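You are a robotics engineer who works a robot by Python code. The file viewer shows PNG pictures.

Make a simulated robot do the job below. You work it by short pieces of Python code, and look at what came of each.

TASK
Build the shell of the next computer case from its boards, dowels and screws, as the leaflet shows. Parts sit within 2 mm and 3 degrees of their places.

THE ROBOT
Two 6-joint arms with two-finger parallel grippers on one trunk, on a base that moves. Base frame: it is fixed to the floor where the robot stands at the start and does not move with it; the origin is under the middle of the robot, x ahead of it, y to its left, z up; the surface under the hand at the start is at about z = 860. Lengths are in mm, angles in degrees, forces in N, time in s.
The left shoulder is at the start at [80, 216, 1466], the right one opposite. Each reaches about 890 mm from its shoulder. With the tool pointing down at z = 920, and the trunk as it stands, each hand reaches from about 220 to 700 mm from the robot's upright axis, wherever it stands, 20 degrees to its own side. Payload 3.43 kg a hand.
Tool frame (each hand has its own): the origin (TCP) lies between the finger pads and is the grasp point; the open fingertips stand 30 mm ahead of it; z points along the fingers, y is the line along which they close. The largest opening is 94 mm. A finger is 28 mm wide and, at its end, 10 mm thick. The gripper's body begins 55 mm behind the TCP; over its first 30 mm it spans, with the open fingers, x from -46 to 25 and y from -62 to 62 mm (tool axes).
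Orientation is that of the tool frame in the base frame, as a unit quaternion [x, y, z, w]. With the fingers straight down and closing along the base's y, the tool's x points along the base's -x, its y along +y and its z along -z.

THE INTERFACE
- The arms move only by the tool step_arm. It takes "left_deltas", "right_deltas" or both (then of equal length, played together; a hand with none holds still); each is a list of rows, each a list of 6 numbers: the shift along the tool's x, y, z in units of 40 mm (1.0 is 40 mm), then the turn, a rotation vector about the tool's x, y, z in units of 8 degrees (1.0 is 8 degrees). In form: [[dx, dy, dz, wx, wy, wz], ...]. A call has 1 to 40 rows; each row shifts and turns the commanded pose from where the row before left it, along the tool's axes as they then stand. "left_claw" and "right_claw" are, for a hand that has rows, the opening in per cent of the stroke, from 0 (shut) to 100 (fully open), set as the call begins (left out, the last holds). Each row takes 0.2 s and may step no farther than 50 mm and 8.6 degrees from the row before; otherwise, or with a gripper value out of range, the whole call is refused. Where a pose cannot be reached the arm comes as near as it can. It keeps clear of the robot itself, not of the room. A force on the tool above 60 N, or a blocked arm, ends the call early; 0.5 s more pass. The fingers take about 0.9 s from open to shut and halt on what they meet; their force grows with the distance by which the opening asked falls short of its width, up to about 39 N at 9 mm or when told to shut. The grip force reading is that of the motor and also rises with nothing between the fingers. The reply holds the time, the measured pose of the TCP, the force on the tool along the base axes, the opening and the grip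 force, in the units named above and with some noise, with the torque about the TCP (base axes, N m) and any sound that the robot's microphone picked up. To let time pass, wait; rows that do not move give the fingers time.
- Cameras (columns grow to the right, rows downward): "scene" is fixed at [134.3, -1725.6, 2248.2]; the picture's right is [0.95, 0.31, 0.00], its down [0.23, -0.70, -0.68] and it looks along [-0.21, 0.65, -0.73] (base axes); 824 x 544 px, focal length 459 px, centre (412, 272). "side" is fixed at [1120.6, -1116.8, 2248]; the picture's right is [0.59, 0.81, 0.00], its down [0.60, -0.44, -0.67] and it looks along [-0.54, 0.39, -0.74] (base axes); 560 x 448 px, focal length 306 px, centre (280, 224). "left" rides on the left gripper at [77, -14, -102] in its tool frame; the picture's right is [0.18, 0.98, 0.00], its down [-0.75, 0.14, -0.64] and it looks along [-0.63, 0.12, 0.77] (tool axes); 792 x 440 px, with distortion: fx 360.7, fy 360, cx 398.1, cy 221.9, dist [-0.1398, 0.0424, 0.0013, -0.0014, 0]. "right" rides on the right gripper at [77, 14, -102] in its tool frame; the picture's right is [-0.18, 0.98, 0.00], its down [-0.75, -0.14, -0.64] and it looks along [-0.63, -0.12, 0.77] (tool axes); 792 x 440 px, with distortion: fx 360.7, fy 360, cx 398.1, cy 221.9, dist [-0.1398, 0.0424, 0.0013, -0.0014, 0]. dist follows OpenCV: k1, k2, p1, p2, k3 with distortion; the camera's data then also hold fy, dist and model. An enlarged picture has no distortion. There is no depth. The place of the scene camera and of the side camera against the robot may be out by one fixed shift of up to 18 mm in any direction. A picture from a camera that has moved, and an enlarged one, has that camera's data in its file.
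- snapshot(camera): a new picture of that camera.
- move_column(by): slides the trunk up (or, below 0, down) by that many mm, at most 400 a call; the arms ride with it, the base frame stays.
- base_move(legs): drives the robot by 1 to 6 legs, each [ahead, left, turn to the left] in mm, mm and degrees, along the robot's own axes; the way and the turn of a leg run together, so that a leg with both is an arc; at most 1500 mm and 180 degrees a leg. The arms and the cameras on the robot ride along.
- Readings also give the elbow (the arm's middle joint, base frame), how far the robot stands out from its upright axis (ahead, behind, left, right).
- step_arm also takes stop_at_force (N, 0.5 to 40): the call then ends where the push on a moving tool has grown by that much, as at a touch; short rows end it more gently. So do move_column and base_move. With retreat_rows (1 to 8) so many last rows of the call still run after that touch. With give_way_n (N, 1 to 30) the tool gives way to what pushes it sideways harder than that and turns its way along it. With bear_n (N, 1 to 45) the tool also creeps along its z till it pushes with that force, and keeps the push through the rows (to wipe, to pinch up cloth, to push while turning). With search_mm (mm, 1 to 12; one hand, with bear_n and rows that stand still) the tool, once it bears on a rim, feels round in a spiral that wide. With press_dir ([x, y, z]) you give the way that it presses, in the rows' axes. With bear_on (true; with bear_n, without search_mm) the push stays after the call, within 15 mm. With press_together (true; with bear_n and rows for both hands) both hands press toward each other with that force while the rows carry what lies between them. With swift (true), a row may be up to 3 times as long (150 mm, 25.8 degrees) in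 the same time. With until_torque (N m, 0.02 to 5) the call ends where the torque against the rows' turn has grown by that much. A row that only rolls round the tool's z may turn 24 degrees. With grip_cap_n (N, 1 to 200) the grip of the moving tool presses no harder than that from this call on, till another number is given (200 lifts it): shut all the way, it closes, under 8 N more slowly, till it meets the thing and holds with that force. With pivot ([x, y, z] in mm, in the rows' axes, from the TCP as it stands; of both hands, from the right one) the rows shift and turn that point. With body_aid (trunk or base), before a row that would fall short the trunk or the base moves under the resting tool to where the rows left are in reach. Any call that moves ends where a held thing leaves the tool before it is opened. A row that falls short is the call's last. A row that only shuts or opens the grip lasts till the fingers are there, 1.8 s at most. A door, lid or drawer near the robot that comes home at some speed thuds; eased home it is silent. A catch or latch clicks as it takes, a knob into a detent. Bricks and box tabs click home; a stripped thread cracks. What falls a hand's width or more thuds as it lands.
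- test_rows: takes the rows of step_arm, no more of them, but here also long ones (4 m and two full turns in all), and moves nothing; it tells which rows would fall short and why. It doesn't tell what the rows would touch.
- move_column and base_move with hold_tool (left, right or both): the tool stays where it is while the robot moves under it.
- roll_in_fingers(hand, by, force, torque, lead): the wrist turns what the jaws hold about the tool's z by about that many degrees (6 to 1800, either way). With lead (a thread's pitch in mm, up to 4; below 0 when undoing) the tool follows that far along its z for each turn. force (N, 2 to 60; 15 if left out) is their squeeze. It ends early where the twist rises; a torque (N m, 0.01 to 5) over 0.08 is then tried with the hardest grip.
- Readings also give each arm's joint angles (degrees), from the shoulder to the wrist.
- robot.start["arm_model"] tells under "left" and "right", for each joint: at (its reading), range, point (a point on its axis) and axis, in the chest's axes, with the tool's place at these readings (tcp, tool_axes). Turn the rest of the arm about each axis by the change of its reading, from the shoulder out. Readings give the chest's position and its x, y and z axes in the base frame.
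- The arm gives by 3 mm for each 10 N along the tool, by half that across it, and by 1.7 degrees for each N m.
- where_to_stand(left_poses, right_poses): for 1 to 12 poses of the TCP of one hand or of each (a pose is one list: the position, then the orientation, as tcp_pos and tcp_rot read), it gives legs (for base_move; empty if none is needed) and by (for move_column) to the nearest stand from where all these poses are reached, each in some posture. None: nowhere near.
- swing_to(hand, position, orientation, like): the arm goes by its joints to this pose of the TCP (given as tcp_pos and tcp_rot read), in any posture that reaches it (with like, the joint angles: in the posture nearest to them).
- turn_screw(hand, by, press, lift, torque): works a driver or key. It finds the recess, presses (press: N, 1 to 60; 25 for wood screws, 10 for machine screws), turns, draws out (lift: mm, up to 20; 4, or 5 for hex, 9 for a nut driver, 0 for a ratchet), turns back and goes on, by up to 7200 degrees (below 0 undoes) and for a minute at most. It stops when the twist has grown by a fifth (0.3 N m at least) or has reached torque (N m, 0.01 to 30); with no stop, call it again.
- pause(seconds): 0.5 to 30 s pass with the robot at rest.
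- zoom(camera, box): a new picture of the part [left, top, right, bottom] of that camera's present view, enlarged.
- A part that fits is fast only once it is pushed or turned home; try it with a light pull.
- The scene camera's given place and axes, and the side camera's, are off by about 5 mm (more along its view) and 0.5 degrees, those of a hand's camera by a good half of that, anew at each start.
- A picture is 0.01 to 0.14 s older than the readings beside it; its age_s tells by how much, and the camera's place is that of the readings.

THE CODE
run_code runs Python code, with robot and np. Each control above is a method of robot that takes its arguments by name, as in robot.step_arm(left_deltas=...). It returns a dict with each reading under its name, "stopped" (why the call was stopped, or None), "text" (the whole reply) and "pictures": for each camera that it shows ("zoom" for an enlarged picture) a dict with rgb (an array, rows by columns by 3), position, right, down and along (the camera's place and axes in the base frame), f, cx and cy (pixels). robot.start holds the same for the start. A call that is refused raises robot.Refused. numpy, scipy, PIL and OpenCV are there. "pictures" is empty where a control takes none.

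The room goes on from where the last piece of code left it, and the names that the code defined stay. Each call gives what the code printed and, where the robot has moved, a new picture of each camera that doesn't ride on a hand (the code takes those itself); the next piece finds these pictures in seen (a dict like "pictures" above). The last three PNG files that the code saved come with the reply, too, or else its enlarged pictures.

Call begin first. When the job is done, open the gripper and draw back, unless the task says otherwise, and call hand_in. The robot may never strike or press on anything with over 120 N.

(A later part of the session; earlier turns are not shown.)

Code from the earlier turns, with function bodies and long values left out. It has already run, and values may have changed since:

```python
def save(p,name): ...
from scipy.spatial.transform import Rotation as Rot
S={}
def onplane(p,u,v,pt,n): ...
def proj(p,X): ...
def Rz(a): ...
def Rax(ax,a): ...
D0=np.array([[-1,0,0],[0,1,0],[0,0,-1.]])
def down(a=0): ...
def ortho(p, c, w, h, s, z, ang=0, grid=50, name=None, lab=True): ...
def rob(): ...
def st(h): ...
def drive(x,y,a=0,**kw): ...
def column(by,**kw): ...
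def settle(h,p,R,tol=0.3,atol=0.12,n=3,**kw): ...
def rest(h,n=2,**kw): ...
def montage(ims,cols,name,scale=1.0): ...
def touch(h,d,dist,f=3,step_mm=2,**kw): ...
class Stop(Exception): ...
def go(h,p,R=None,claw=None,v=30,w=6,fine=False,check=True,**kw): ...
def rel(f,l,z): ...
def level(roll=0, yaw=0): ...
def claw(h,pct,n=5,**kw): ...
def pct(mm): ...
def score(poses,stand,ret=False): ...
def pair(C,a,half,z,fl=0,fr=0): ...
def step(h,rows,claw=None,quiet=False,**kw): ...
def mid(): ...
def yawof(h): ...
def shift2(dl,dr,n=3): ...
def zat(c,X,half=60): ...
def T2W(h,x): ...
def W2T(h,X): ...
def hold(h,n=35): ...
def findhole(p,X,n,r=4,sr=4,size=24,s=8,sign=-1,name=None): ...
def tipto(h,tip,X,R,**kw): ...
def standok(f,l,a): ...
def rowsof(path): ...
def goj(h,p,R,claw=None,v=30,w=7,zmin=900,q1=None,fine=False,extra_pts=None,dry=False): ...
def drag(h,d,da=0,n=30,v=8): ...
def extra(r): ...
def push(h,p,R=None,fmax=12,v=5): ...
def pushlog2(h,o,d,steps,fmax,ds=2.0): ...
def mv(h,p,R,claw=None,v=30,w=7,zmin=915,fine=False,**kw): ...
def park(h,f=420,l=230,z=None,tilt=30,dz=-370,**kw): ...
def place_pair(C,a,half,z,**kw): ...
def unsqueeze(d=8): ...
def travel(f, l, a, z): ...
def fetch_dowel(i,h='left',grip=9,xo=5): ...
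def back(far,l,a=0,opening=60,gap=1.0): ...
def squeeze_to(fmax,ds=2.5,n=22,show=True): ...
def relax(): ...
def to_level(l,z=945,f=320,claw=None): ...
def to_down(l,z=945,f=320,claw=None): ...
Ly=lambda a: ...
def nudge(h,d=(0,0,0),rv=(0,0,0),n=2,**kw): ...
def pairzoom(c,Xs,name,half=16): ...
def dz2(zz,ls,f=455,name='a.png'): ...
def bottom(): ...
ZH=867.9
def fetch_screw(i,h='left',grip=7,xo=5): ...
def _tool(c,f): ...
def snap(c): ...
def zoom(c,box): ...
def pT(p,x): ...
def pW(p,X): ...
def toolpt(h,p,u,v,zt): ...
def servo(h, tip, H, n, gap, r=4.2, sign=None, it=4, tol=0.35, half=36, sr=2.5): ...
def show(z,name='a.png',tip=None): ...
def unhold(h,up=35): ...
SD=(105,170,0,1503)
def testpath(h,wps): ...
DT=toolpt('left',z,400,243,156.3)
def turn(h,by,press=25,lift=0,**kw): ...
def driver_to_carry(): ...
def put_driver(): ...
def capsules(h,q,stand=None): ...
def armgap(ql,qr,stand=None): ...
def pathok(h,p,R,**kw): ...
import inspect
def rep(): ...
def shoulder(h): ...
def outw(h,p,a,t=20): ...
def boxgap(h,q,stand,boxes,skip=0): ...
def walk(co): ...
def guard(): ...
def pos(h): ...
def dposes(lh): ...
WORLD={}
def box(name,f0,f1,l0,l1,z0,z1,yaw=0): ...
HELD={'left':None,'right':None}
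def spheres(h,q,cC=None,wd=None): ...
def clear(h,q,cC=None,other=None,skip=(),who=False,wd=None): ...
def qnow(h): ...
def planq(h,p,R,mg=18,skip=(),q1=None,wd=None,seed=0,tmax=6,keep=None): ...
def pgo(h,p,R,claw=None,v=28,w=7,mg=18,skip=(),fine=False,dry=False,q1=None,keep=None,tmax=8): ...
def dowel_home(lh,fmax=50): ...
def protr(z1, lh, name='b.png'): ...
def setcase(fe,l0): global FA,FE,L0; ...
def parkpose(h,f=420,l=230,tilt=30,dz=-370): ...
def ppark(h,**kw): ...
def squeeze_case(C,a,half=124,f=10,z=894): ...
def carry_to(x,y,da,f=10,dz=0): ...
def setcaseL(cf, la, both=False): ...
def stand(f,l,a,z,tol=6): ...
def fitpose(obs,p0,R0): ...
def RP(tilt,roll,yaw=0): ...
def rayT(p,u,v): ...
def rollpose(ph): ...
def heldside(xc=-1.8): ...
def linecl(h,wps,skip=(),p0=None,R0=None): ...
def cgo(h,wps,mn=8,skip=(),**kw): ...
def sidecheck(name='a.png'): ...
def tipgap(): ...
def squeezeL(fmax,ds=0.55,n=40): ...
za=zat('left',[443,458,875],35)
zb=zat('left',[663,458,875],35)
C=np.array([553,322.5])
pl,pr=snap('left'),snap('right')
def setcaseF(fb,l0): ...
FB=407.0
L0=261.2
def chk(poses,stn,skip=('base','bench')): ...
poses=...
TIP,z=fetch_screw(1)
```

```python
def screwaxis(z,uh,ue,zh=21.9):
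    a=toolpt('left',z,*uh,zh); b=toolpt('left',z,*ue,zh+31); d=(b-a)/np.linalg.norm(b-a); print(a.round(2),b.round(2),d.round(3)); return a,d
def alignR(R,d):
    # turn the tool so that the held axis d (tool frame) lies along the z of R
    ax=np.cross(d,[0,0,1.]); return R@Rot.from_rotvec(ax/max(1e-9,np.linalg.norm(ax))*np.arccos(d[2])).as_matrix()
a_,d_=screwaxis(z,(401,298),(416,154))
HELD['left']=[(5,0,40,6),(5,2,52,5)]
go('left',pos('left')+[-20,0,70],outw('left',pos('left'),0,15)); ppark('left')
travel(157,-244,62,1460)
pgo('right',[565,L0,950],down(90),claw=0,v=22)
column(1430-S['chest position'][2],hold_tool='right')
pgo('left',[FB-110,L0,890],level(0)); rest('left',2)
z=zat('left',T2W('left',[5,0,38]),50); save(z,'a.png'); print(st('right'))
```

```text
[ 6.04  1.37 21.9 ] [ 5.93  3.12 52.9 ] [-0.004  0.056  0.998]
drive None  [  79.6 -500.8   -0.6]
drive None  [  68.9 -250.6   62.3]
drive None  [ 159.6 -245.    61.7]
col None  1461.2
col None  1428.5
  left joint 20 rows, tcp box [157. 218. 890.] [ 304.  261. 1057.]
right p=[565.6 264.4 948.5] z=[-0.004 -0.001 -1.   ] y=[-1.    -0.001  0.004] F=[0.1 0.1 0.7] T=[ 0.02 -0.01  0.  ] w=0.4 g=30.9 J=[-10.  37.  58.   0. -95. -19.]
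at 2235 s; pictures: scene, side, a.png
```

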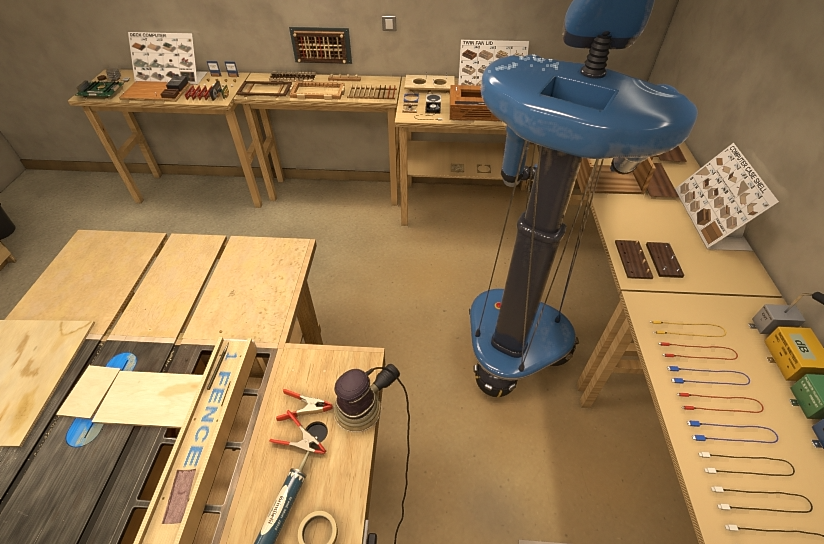

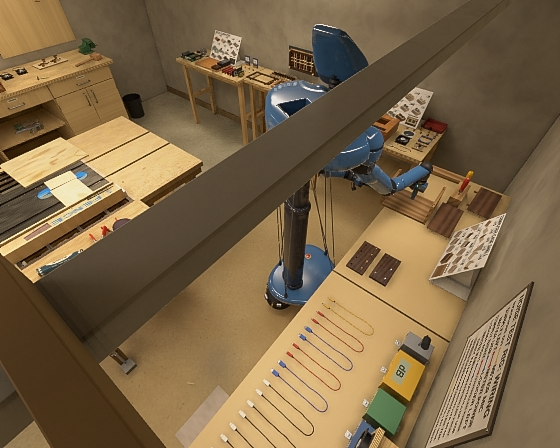

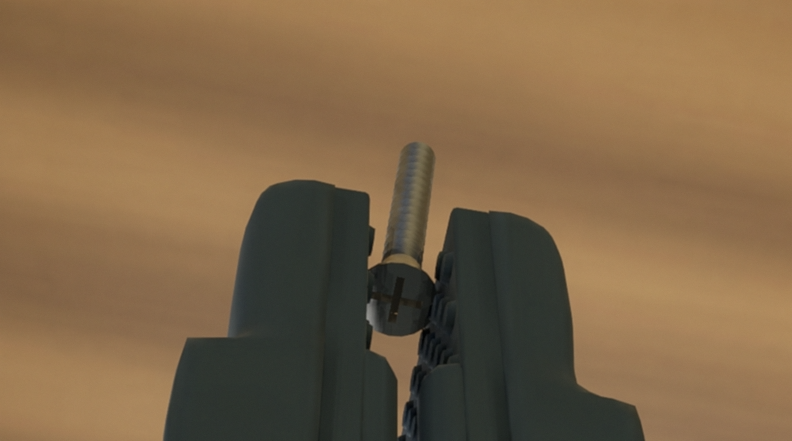

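```python
go('right',[565,L0,911],down(90),v=10); touch('right',[0,0,-1],10,f=3,step_mm=0.6); hold('right',30)
TIP=a_+35*d_; Rs=alignR(level(0,0.45),d_); print(Rs@d_)
H=np.array([FB,L0,ZH]); tipto('left',TIP,H+[-14,0,0],Rs,v=12); rest('left',2)
z,ok=servo('left',TIP,H,[-1,0,0],6,r=4.2,it=4,sr=3.5); show(z,'a.png',TIP); print(ok,T2W('left',TIP).round(1))
```

```text
>> stopped in row 13 (right hand): touch
right p=[567.2 260.8 905.1] z=[ 0.006  0.002 -1.   ] y=[-1.    -0.002 -0.006] F=[-2.1 -4.7 30.1] T=[-0.33  0.06 -0.02] w=0.4 g=30.4 J=[-10.  38.  47.  -0. -86. -19.]
[ 1.     0.008 -0.   ]
   servo [ 4.25 -1.17  3.61] 3.79
   servo [0.23 0.5  0.72] 3.71
   servo [ 1.58 -0.21  0.28] 3.71
   servo [ 0.37 -0.63 -1.32] 4.16
True [400.5 261.7 868.8]
at 2247 s; pictures: scene, side, a.png
```

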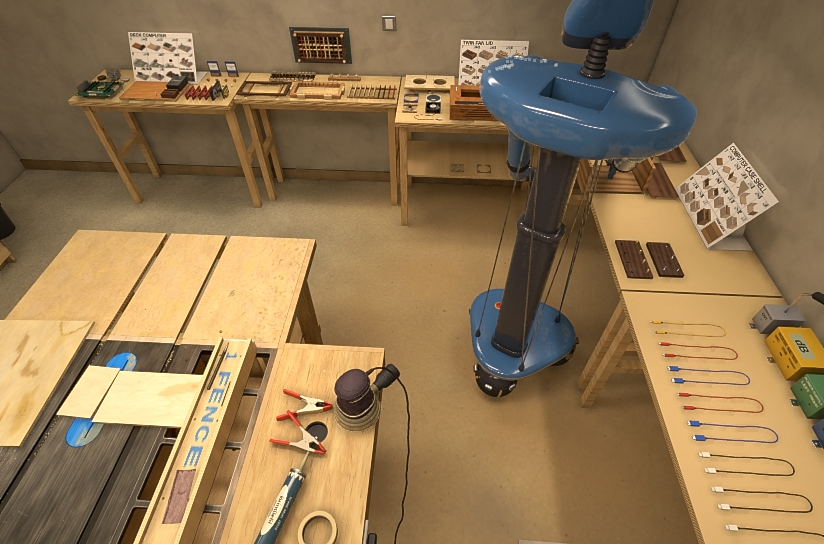

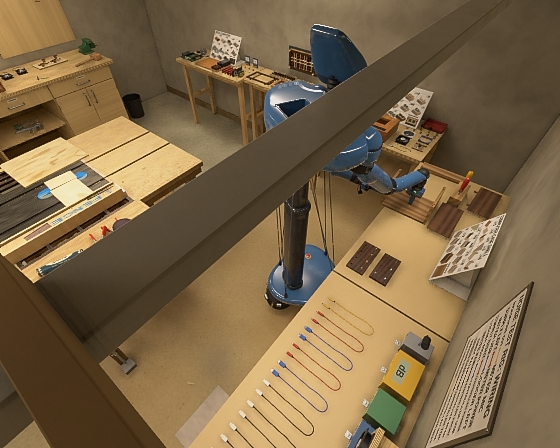

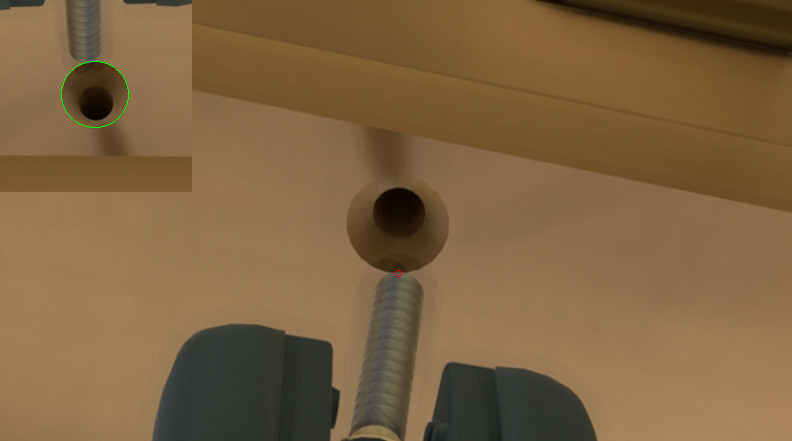

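```python
nudge('left',[0,0,-0.4],n=2)
r=touch('left',[1,0.008,0],27,f=6,step_mm=1); print(T2W('left',TIP).round(1),st('left'))
z=zat('left',T2W('left',[5,0,35]),50); save(z,'a.png')
```

```text
>> stopped in row 27 (left hand): touch
[423.3 263.1 866.4] left p=[366.4 262.6 872.7] z=[ 0.999 -0.049 -0.006] y=[ 0.049  0.999 -0.006] F=[-2.   0.2 -0.9] T=[-0.03  0.04  0.01] w=6.2 g=39.4 J=[   4.   18.   34.  103.  -73. -129.]
at 2254 s; pictures: scene, side, a.png
```

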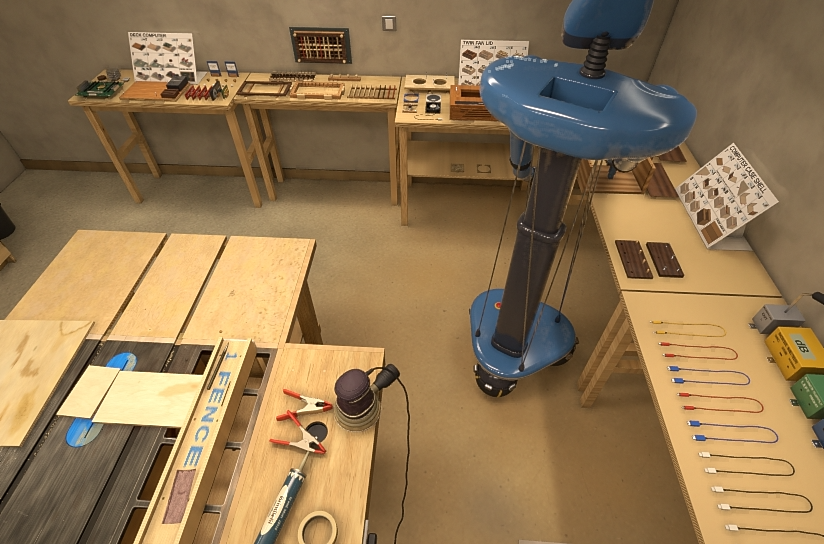

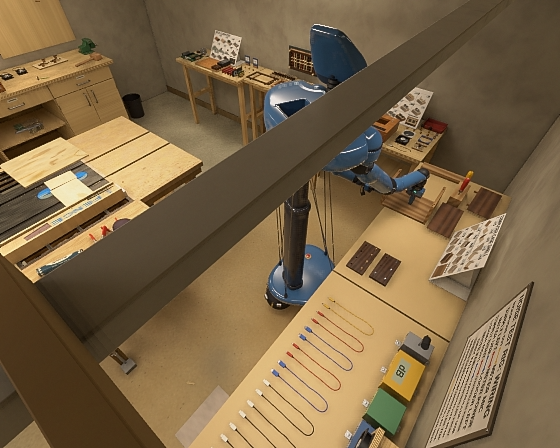

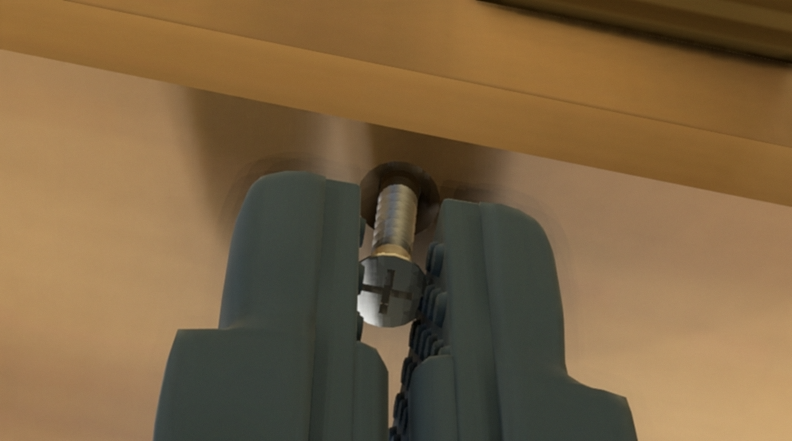

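```python
rv=list(d_*0.75)
r=step('left',[[0]*6]*3+[[0,0,0]+[float(x) for x in rv]]*5+[[0]*6]*2,bear_n=11,pivot=[float(x) for x in a_]); print(T2W('left',TIP).round(1),st('left'))
claw('left',pct(26),4); HELD['left']=None
go('left',pos('left')+[-30,0,0],v=8); go('left',[FB-75,L0,873],level(0),v=10); rest('left',2)
z=zat('left',[FB-10,L0,868],40); save(z,'a.png')
X,rr,I=findhole(z,[FB-17.5,L0,ZH],[-1,0,0],r=3.85,sr=3,sign=None); print(X,rr)
```

```text
[423.7 260.9 867.2] left p=[366.8 257.1 872.3] z=[ 0.999 -0.036 -0.028] y=[0.045 0.869 0.493] F=[-13.    1.    0.5] T=[-0.05  0.05  0.09] w=6.2 g=38.7 J=[   3.   16.   38.  102.  -70. -157.]
[389.5   260.794 868.323] 3.89485251522935
at 2261 s; pictures: scene, side, a.png
```

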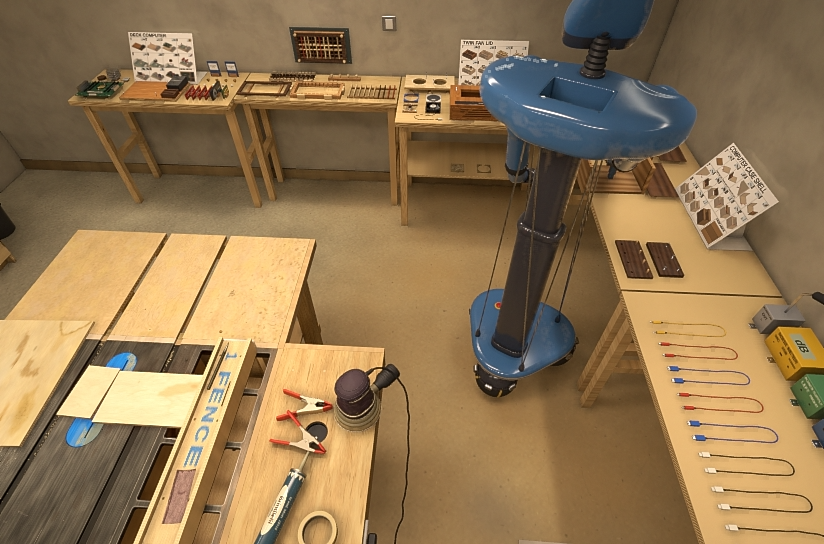

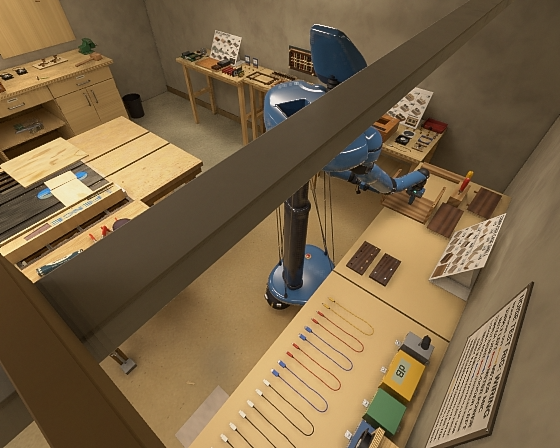

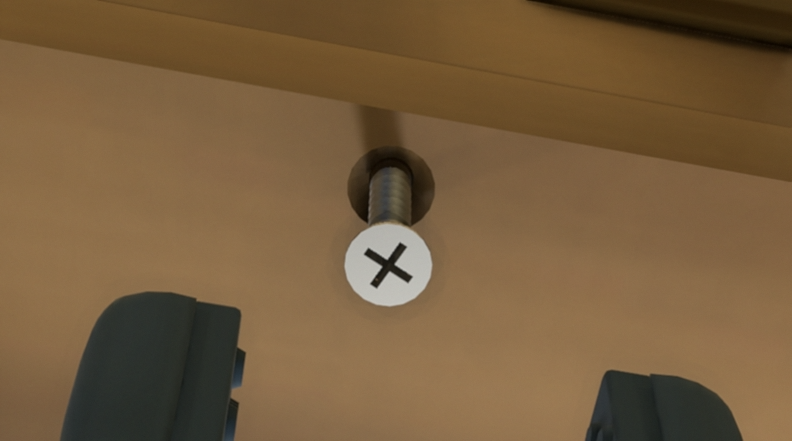

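```python
HEAD=np.array([389.5,260.8,ZH]); box('screw',388,408,255,267,862,874)
unhold('right',35); go('left',[FB-110,L0,890],level(0),v=15)
column(1480-S['chest position'][2],hold_tool='right')
ppark('right',claw=pct(50)); ppark('left',claw=pct(56))
travel(*SD)
pgo('left',[783,467,1100],down(90),claw=pct(56),fine=True); rest('left',1)
pl=snap('left'); ortho(pl,[785,467],80,80,8,1056,grid=10,name='a.png'); print(st('left'))
```

```text
col None  1478.5
  left joint 19 rows, tcp box [156. 217. 944.] [ 302.  259. 1108.]
col None  1504.2
drive None  [  75.6 -250.5   62.2]
drive None  [ 91.7 170.1  -1. ]
drive None  [105.9 166.5   0.1]
  left via1 33 rows, tcp box [ 522.  391. 1100.] [ 919.  467. 1360.]
left p=[ 785.3  467.8 1100.1] z=[-0.    -0.003 -1.   ] y=[-1.     0.005  0.   ] F=[-0.4  0.7 -0.9] T=[-0.01  0.01  0.  ] w=56.4 g=0.0 J=[   8.   46.   55.    0. -101.   82.]
at 2293 s; pictures: scene, side, a.png
```

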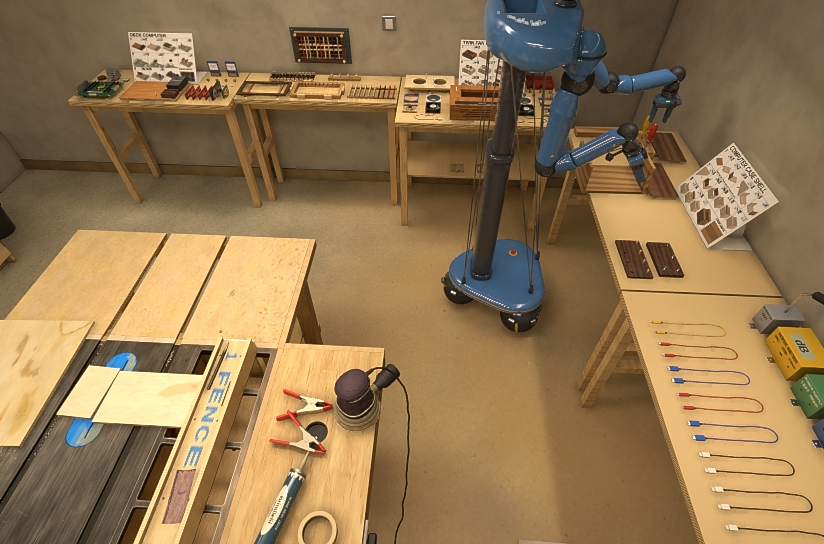

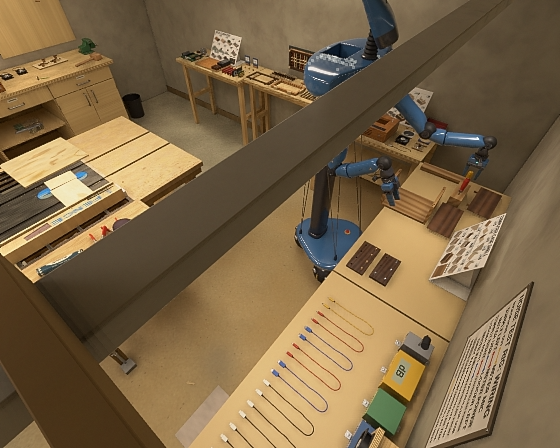

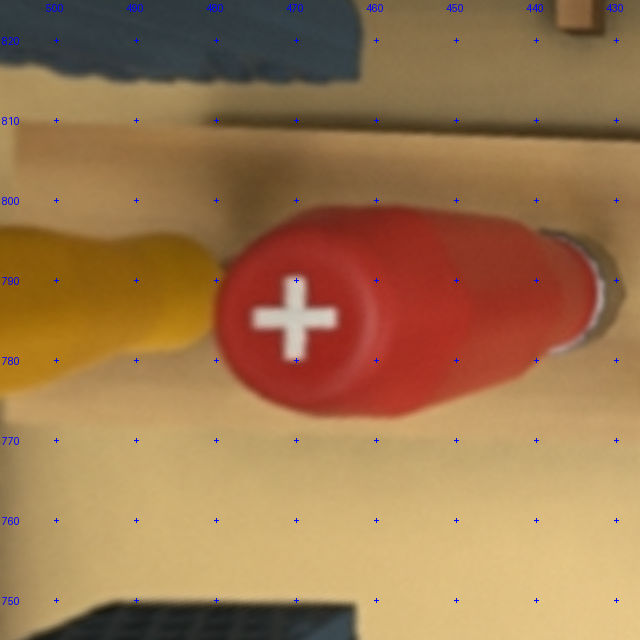

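```python
_src=inspect.getsource(planq)
_src=_src.replace("""            if rng.random()<0.8: P_=[q0]+[q+rng.normal(size=6)*rng.choice([2,6]) for q in best[1:-1]]+[q1]
""","""            rr_=rng.random()
            if rr_<0.9:
                P_=[q.copy() for q in best]
                if len(P_)<6 and rr_<0.1: j=rng.integers(1,len(P_)); P_.insert(j,(P_[j-1]+P_[j])/2)
                j=rng.integers(1,len(P_)-1); t_=rng.uniform(0.2,0.8); tgt=P_[j-1]*(1-t_)+P_[j+1]*t_
                P_[j]=P_[j]+(tgt-P_[j])*rng.choice([0.15,0.3,0.6])*(rng.random(6)<0.6)+rng.normal(size=6)*rng.choice([0.5,2])
""").replace("if L(P_)>L(best)-3: continue","if L(P_)>L(best)-1.5: continue").replace("t0=max(t0,time.time()-tmax+1.5) if False else time.time()-tmax+1.5","t0=time.time()-tmax+4")
exec(_src)
Rd=Rax([1,0,0],-1.2)@down(90); print(Rd[:,2])
go('left',[785.3,469.6,1062],Rd,v=8,fine=0.7); go('left',[785.3,468.8,1022],Rd,v=6,stop_at_force=4); settle('left',np.array([785.3,468.8,1022]),Rd,tol=0.6,atol=0.35,n=4)
claw('left',pct(36),4); claw('left',0,5); print(st('left'))
go('left',pos('left')+[0,0,30],v=5,stop_at_force=8); print(st('left')); go('left',pos('left')+[0,0,56],v=10); rest('left',2); print(st('left'))
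z=zat('left',T2W('left',[0,0,140]),40); show(z,'a.png',DT)
```

```text
[ 0.    -0.021 -1.   ]
left p=[ 784.7  469.  1022.4] z=[-0.006 -0.022 -1.   ] y=[-1.    -0.007  0.006] F=[-0.7  0.4  0.6] T=[0.05 0.01 0.  ] w=27.0 g=39.6 J=[  8.  48.  37.   1. -86.  82.]
left p=[ 785.4  468.5 1051.3] z=[-0.005 -0.019 -1.   ] y=[-1.    -0.002  0.005] F=[-0.1 -0.3 -1.5] T=[ 0.02  0.07 -0.01] w=27.0 g=38.8 J=[  8.  47.  45.   1. -92.  82.]
left p=[ 785.2  467.3 1106.3] z=[-0.002 -0.024 -1.   ] y=[-1.    -0.005  0.002] F=[ 0.1 -0.3  0.1] T=[ 0.01  0.01 -0.01] w=27.0 g=39.3 J=[   8.   47.   55.    1. -102.   82.]
at 2307 s; pictures: scene, side, a.png
```

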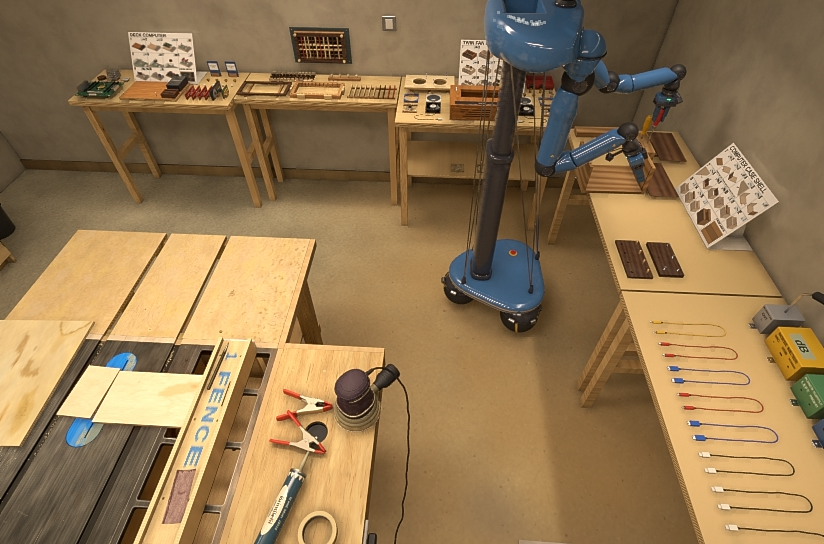

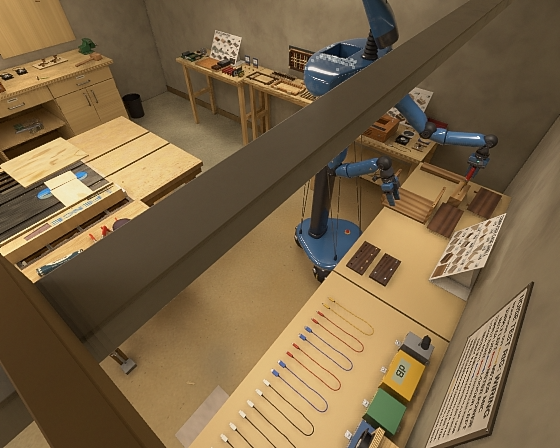

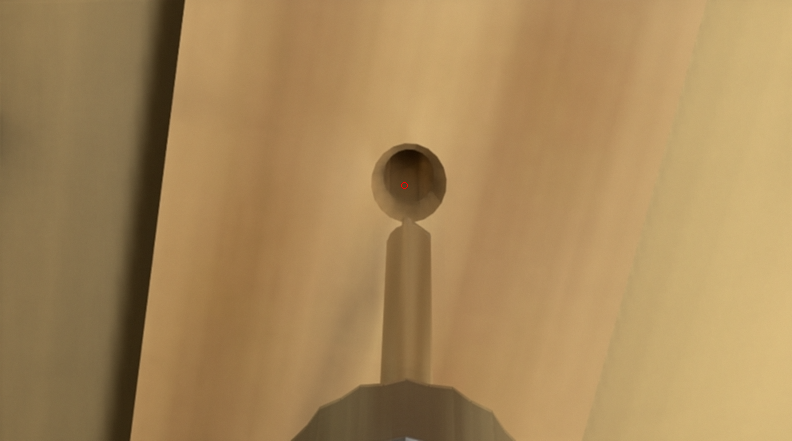

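```python
DT=toolpt('left',z,408,220,156.7); print(DT.round(2))
def helddriver(): return [(0,0,zz,16) for zz in(-20,10,40,60)]+[(DT[0],0,zz,7) for zz in(85,105,125,140,152)]
HELD['left']=helddriver(); del WORLD['red']
go('left',[760,480,1112],outw('left',[760,480,1112],85,3),v=10)
pc=rel(400,260,1130); Rc=Rz(10)@Ly(-62)@D0
pgo('left',pc,Rc,v=22); print(T2W('left',DT).round())
```

```text
[ -2.22   1.84 156.7 ]
[ 643.  454. 1060.]
at 2312 s; pictures: scene, side
```

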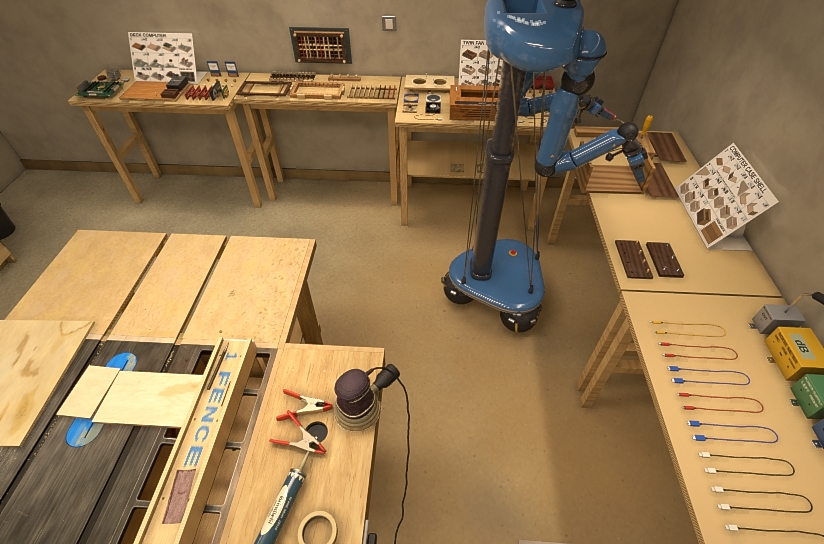

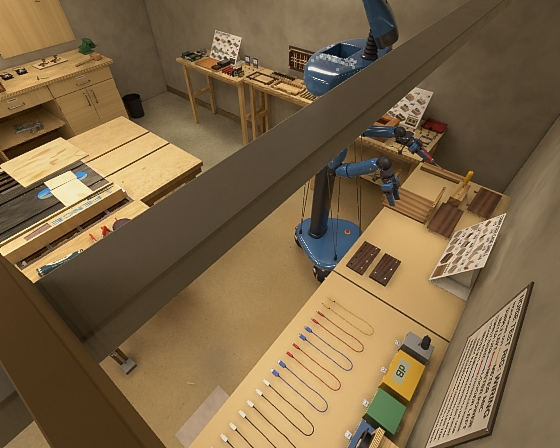

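```python
drive(80,-244,0); stand(157,-244,62,1470)
pgo('right',[565,L0,950],down(90),claw=0,v=22)
column(1430-S['chest position'][2],hold_tool='right')
Rd=level(-90,0.45)
pgo('left',HEAD+[-45,0,10]-Rd@DT,Rd,v=22)
go('right',[565,L0,911],down(90),v=10); touch('right',[0,0,-1],10,f=3,step_mm=0.6); hold('right',45)
tipto('left',DT,HEAD+[-14,0,0],Rd,v=8); rest('left',2)
z=zat('left',HEAD,30); X,rr,I=findhole(z,HEAD,[-1,0,0],r=3.85,sr=3,sign=None); z['I']=I; show(z,'a.png',DT); print(X,rr,pT(z,DT)); print(st('left'))
```

```text
drive None  [  75.6 -236.6    0.2]
drive None  [ 160.  -244.5   61.5]
col None  1470.3
col None  1432.1
  left via3 24 rows, tcp box [124. 195. 829.] [ 213.  257. 1059.]
  >> stopped in row 16 (right hand): touch
right p=[565.  260.5 904.6] z=[ 0.006 -0.001 -1.   ] y=[-1.    -0.001 -0.006] F=[-0.3 -9.6 44.7] T=[-0.54  0.07  0.02] w=0.1 g=30.9 J=[-10.  39.  44.  -0. -84. -18.]
[389.5   257.97  867.143] 3.8567237425293692 [377.047 264.507 866.992]
left p=[220.5 260.3 868.2] z=[ 1.     0.007 -0.007] y=[-0.007  0.004 -1.   ] F=[-0.5  1.2 -1.2] T=[ 0.    0.01 -0.02] w=27.0 g=39.4 J=[ 27.  10.  44.  91. -88. -36.]
at 2340 s; pictures: scene, side, a.png
```

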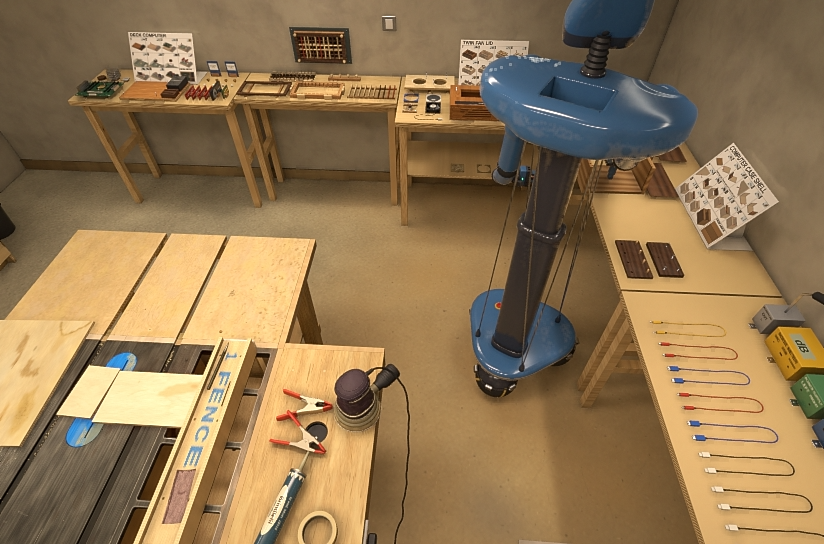

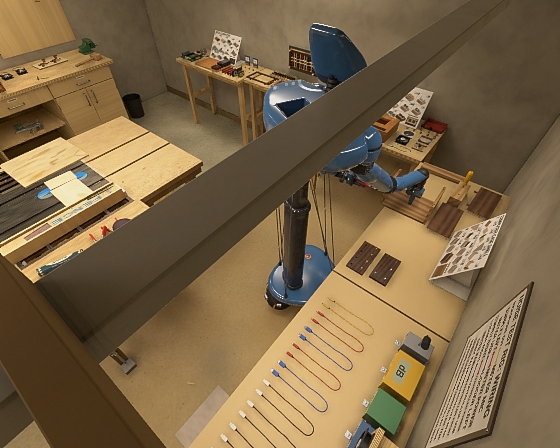

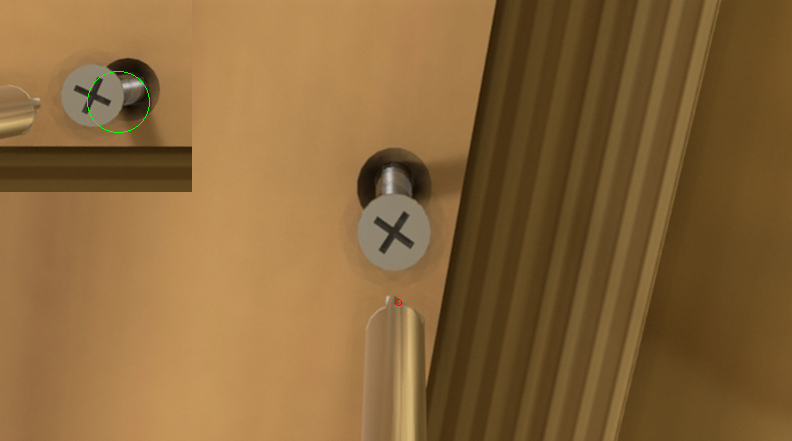

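```python
DT=toolpt('left',z,392,297,156.7); Hd=onplane(z,394,232,HEAD,[1,0,0]); e=Hd+[-5,0,0]-pT(z,DT); print(DT.round(2),Hd.round(2),e.round(2))
nudge('left',e,n=3)
z=zat('left',HEAD,30); show(z,'a.png',DT); print(T2W('left',DT).round(1),pT(z,DT).round(1))
uu,vv=proj(z,pT(z,DT)+np.array([HEAD[0]-pT(z,DT)[0],0,0]))[0]; print('aim pixel',uu,vv)
```

```text
[ -1.76   1.1  156.7 ] [389.5  261.3  867.98] [ 7.45 -2.75  0.25]
[382.5 261.2 866.8] [383.4 260.9 869. ]
aim pixel 385.2972248084537 227.24294829872406
at 2341 s; pictures: scene, side, a.png
```

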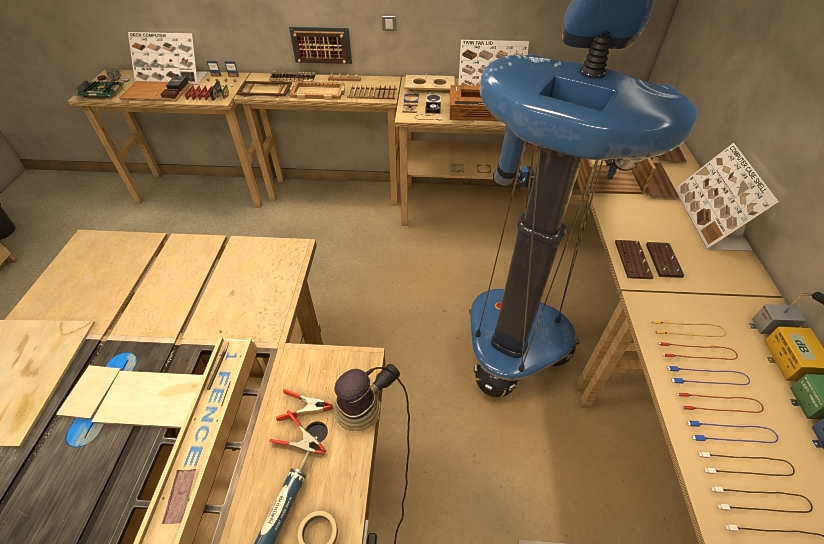

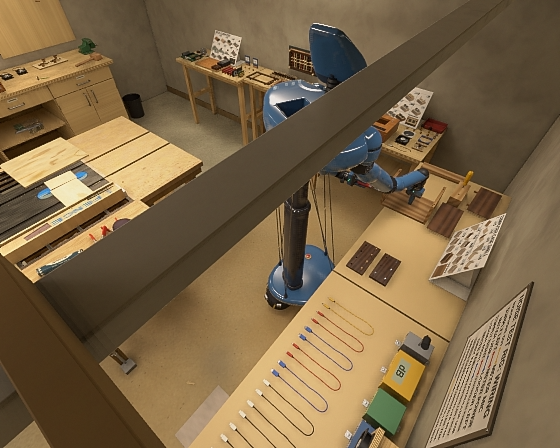

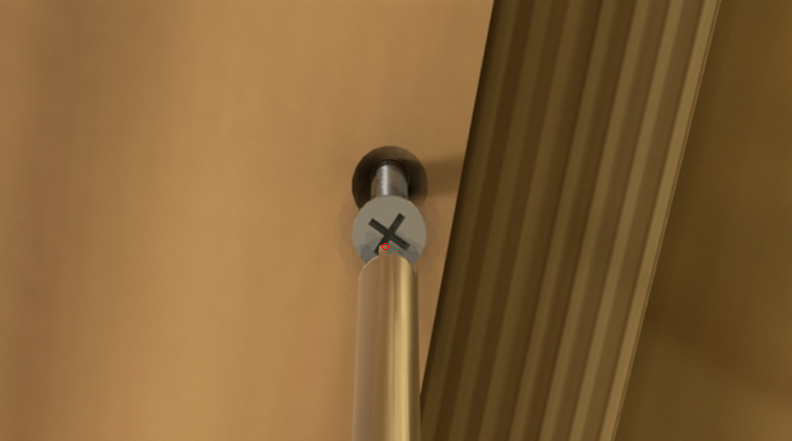

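```python
r=turn('left',3600); print(T2W('left',DT).round(1)); print(st('right'))
z=zat('left',[FB-8,L0,ZH],30); show(z,'a.png',DT)
```

```text
turn 62 s: turned: 969.0
left p=[243.  261.2 867.5] z=[ 1.     0.005 -0.012] y=[-0.005  1.    -0.025] F=[-6.  -0.6 -0.3] T=[0.03 0.03 0.02] w=26.9 g=38.3 J=[  23.   10.   44.   93.  -85. -124.]
[399.7 263.2 867.3]
right p=[566.2 261.5 904.8] z=[ 0.009  0.002 -1.   ] y=[-1.     0.003 -0.009] F=[  0.1 -10.7  47.2] T=[-0.57 -0.01 -0.06] w=0.1 g=30.1 J=[-10.  40.  44.  -0. -84. -18.]
at 2403 s; pictures: scene, side, a.png
```

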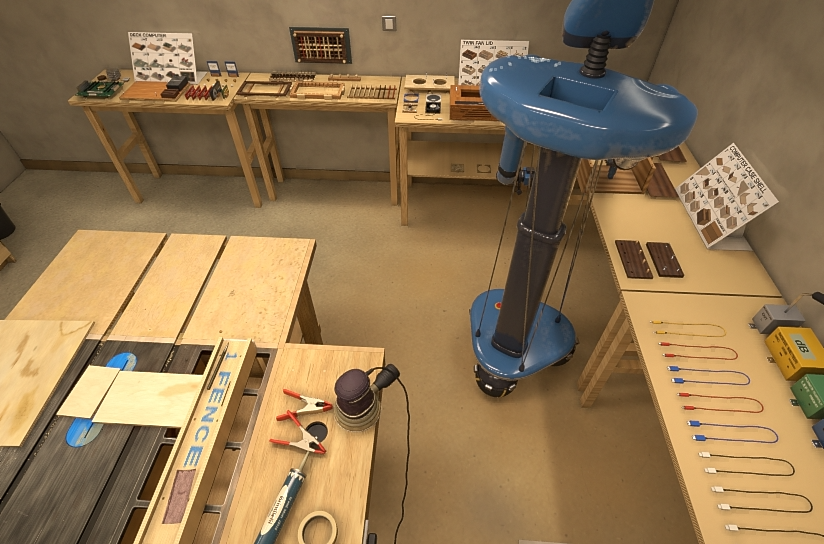

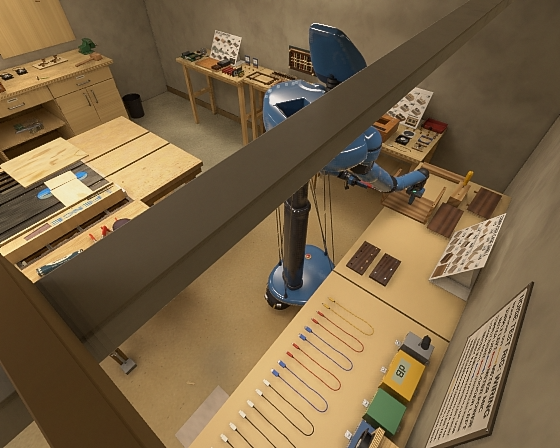

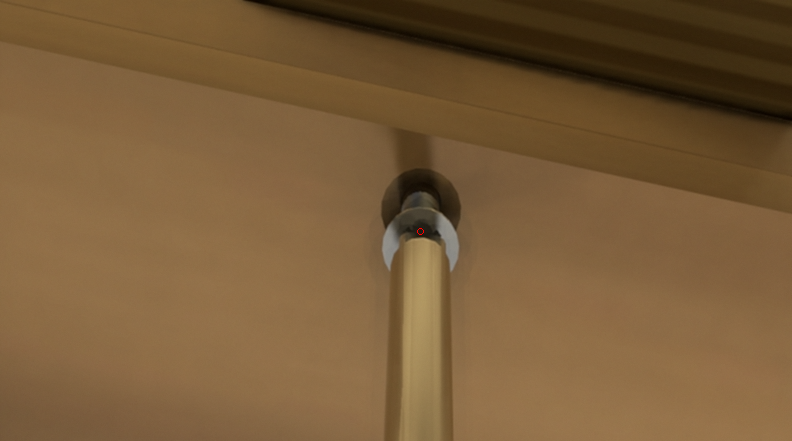

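```python
for i in range(4):
    r=turn('left',3600); print(T2W('left',DT).round(1),pos('right').round(1))
    e=extra(r)
    if r['stopped'] or 'twist' in e or 'amiss' in e or len(e)>20: break
print(r['text'][:400])
z=zat('left',[FB-4,L0,ZH],30); show(z,'a.png',DT)
```

```text
turn 48 s: turned: 1020.0
left p=[249.2 261.7 866.8] z=[ 1.     0.009 -0.014] y=[-0.013  0.953 -0.301] F=[-5.9  1.  -1.1] T=[-0.01  0.09  0.13] w=26.9 g=39.1 J=[  22.   10.   45.   93.  -84. -108.]
[405.8 264.7 865.9] [567.  261.3 905.7]
turn 49 s: turned: 970.0
left p=[254.2 261.9 867.3] z=[ 1.     0.005 -0.01 ] y=[-0.01   0.835 -0.55 ] F=[-7.9  0.4 -1. ] T=[0.02 0.08 0.1 ] w=26.9 g=39.3 J=[ 21.  11.  43.  94. -84. -92.]
[410.9 264.6 866.6] [567.9 261.8 904.9]
turn 31 s: turned: 615.0 | stopped: the twist has grown
left p=[257.5 264.1 866.5] z=[ 1.     0.006 -0.001] y=[-0.001  0.036 -0.999] F=[-7.2 -0.7 -0.4] T=[-0.01  0.    0.09] w=26.9 g=39.1 J=[ 21.  11.  42.  95. -83. -39.]
[414.2 266.9 865.3] [568.3 262.1 904.9]
t: 2531.7
left_tcp_pos: [178.1, 323.0, 866.5]
left_tcp_rot: [-0.556, 0.437, -0.416, 0.571]
left_wrist_force: [-6.8, -2.6, -0.4]
left_wrist_torque: [-0.01, 0.0, 0.09]
left_width: 26.9
left_grasp_force: 39.1
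left_joint angles: [20.7, 11.3, 0.0, 42.2, 94.7, -83.4, -38.6]
left_elbow: [15.1, 37.7, 1082.0]
right_tcp_pos: [478.3, 403.6, 904.9]
right_tcp_rot: [0.795, -0.606, 0.003, -0.007]
right_wrist_for
at 2532 s; pictures: scene, side, a.png
```

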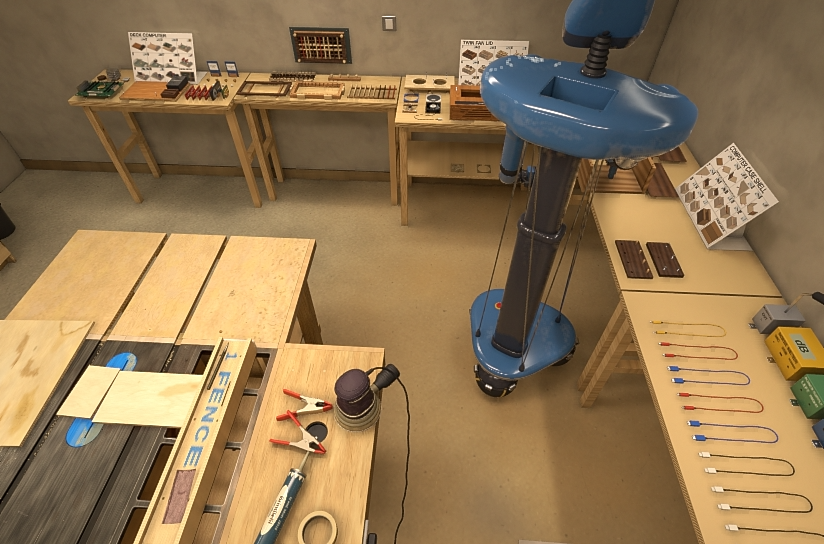

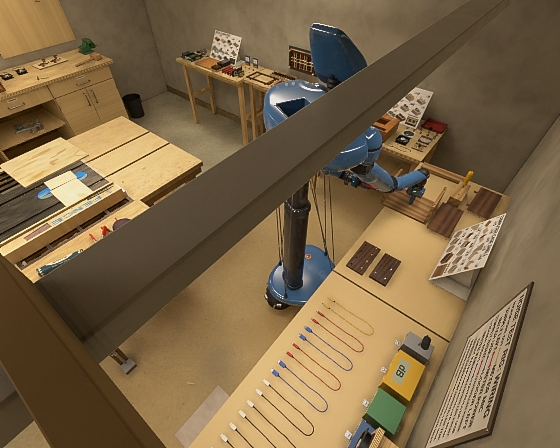

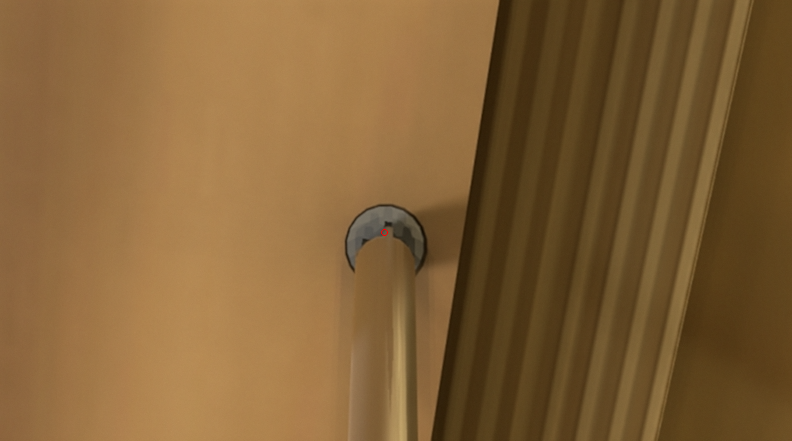

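```python
step('left',[[0,0,-3/40,0,0,0]]*3+[[0,0,-10/40,0,0,0]]*3); rest('left',1)
z=zat('left',[FB+3,L0+3,ZH],25); save(z,'a.png')
del WORLD['screw']; FB=410; setcaseF(FB,264)
unhold('right',35)
go('left',pos('left')+[-30,0,15],v=12)
column(1480-S['chest position'][2],hold_tool='right')
ppark('right',claw=pct(50))
pgo('left',rel(400,260,1112),Rz(rob()[2]+10)@Ly(-62)@D0,v=22)
column(1503-S['chest position'][2]); print(T2W('left',DT).round())
drive(80,-244,62); drive(80,-244,0); drive(80,170,0); stand(*SD)
Hb=np.array([784.8,466.3,931])
def driver_over_block():
    pgo('left',Hb+[-15,5,25]-outw('left',Hb,88,2)@DT,outw('left',Hb,88,2),v=20)
    tipto('left',DT,Hb+[0,0,16],down(90),v=10); rest('left',2)
    z,ok=servo('left',DT,Hb,[0,0,1],12,r=5,it=3,tol=0.7,sr=4,half=30); show(z,'b.png',DT); return ok
ok=driver_over_block(); print(ok,T2W('left',DT).round(1))
```

```text
col None  1478.1
  left via4 27 rows, tcp box [122. 231. 916.] [ 214.  360. 1112.]
col None  1502.3
[ 164.  360. 1067.]
drive None  [  80.1 -243.7   62.1]
drive None  [  79.7 -248.1   -1.2]
drive None  [ 78.7 164.3  -0.2]
drive None  [106.8 169.3   0.2]
   servo [-3.45  0.89 -5.39] 4.96
   servo [-1.34 -0.19 -1.49] 4.92
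   servo [ 0.15  0.83 -1.4 ] 4.73
True [779.8 468.2 941.9]
at 2567 s; pictures: scene, side, a.png, b.png
```

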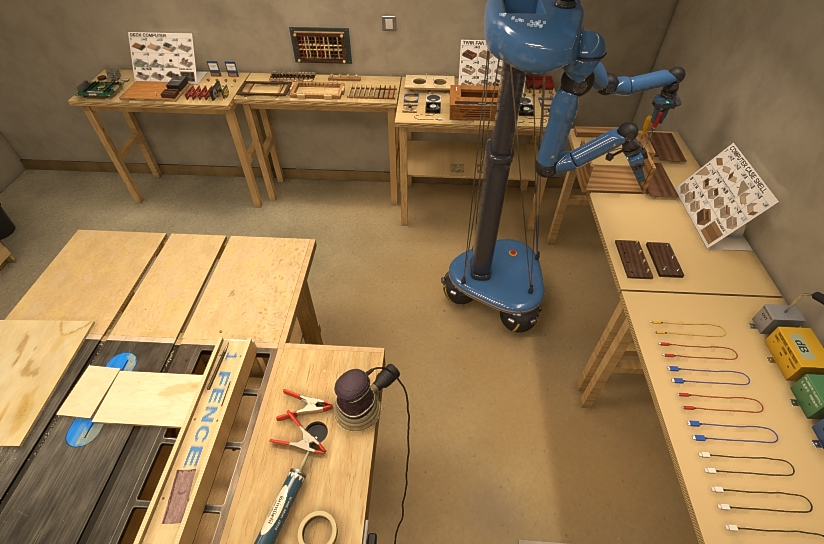

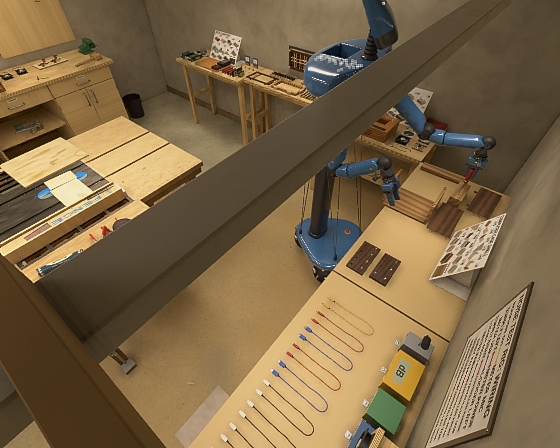

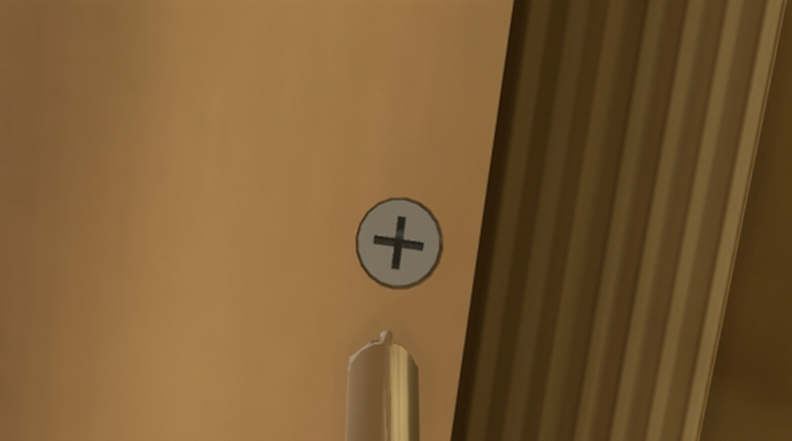

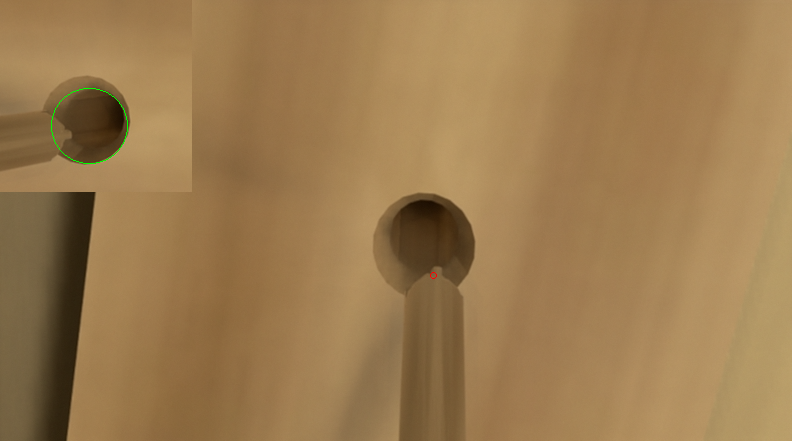

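```python
def driver_in():
    r=touch('left',[0,0,-1],50,f=6,step_mm=2.5); print(st('left'))
    if not r['stopped']: r=touch('left',[0,0,-1],pos('left')[2]-1020,f=4,step_mm=1); print(st('left'))
    if pos('left')[2]>1026: raise Stop('driver not home')
    claw('left',pct(36),3); claw('left',pct(56),3); HELD['left']=None; box('red',768,802,450,487,931,1058)
    go('left',pos('left')+[0,0,80],v=12); rest('left',1); save(snap('left'),'a.png')
nudge('left',[1.6,-0.6,0],n=2); driver_in()
```

```text
left p=[ 783.8  464.6 1046.9] z=[-0.001  0.004 -1.   ] y=[-1.    -0.005  0.001] F=[-0.3  0.6 -0.7] T=[ 0.12  0.1  -0.04] w=26.9 g=39.1 J=[  7.  46.  46.  -0. -92.  83.]
left p=[ 783.9  464.6 1022.9] z=[ 0.     0.003 -1.   ] y=[-1.    -0.005 -0.   ] F=[-0.2  0.9  2.3] T=[0.05 0.12 0.  ] w=26.9 g=39.0 J=[  8.  47.  40.  -0. -87.  83.]
at 2582 s; pictures: scene, side, a.png
```

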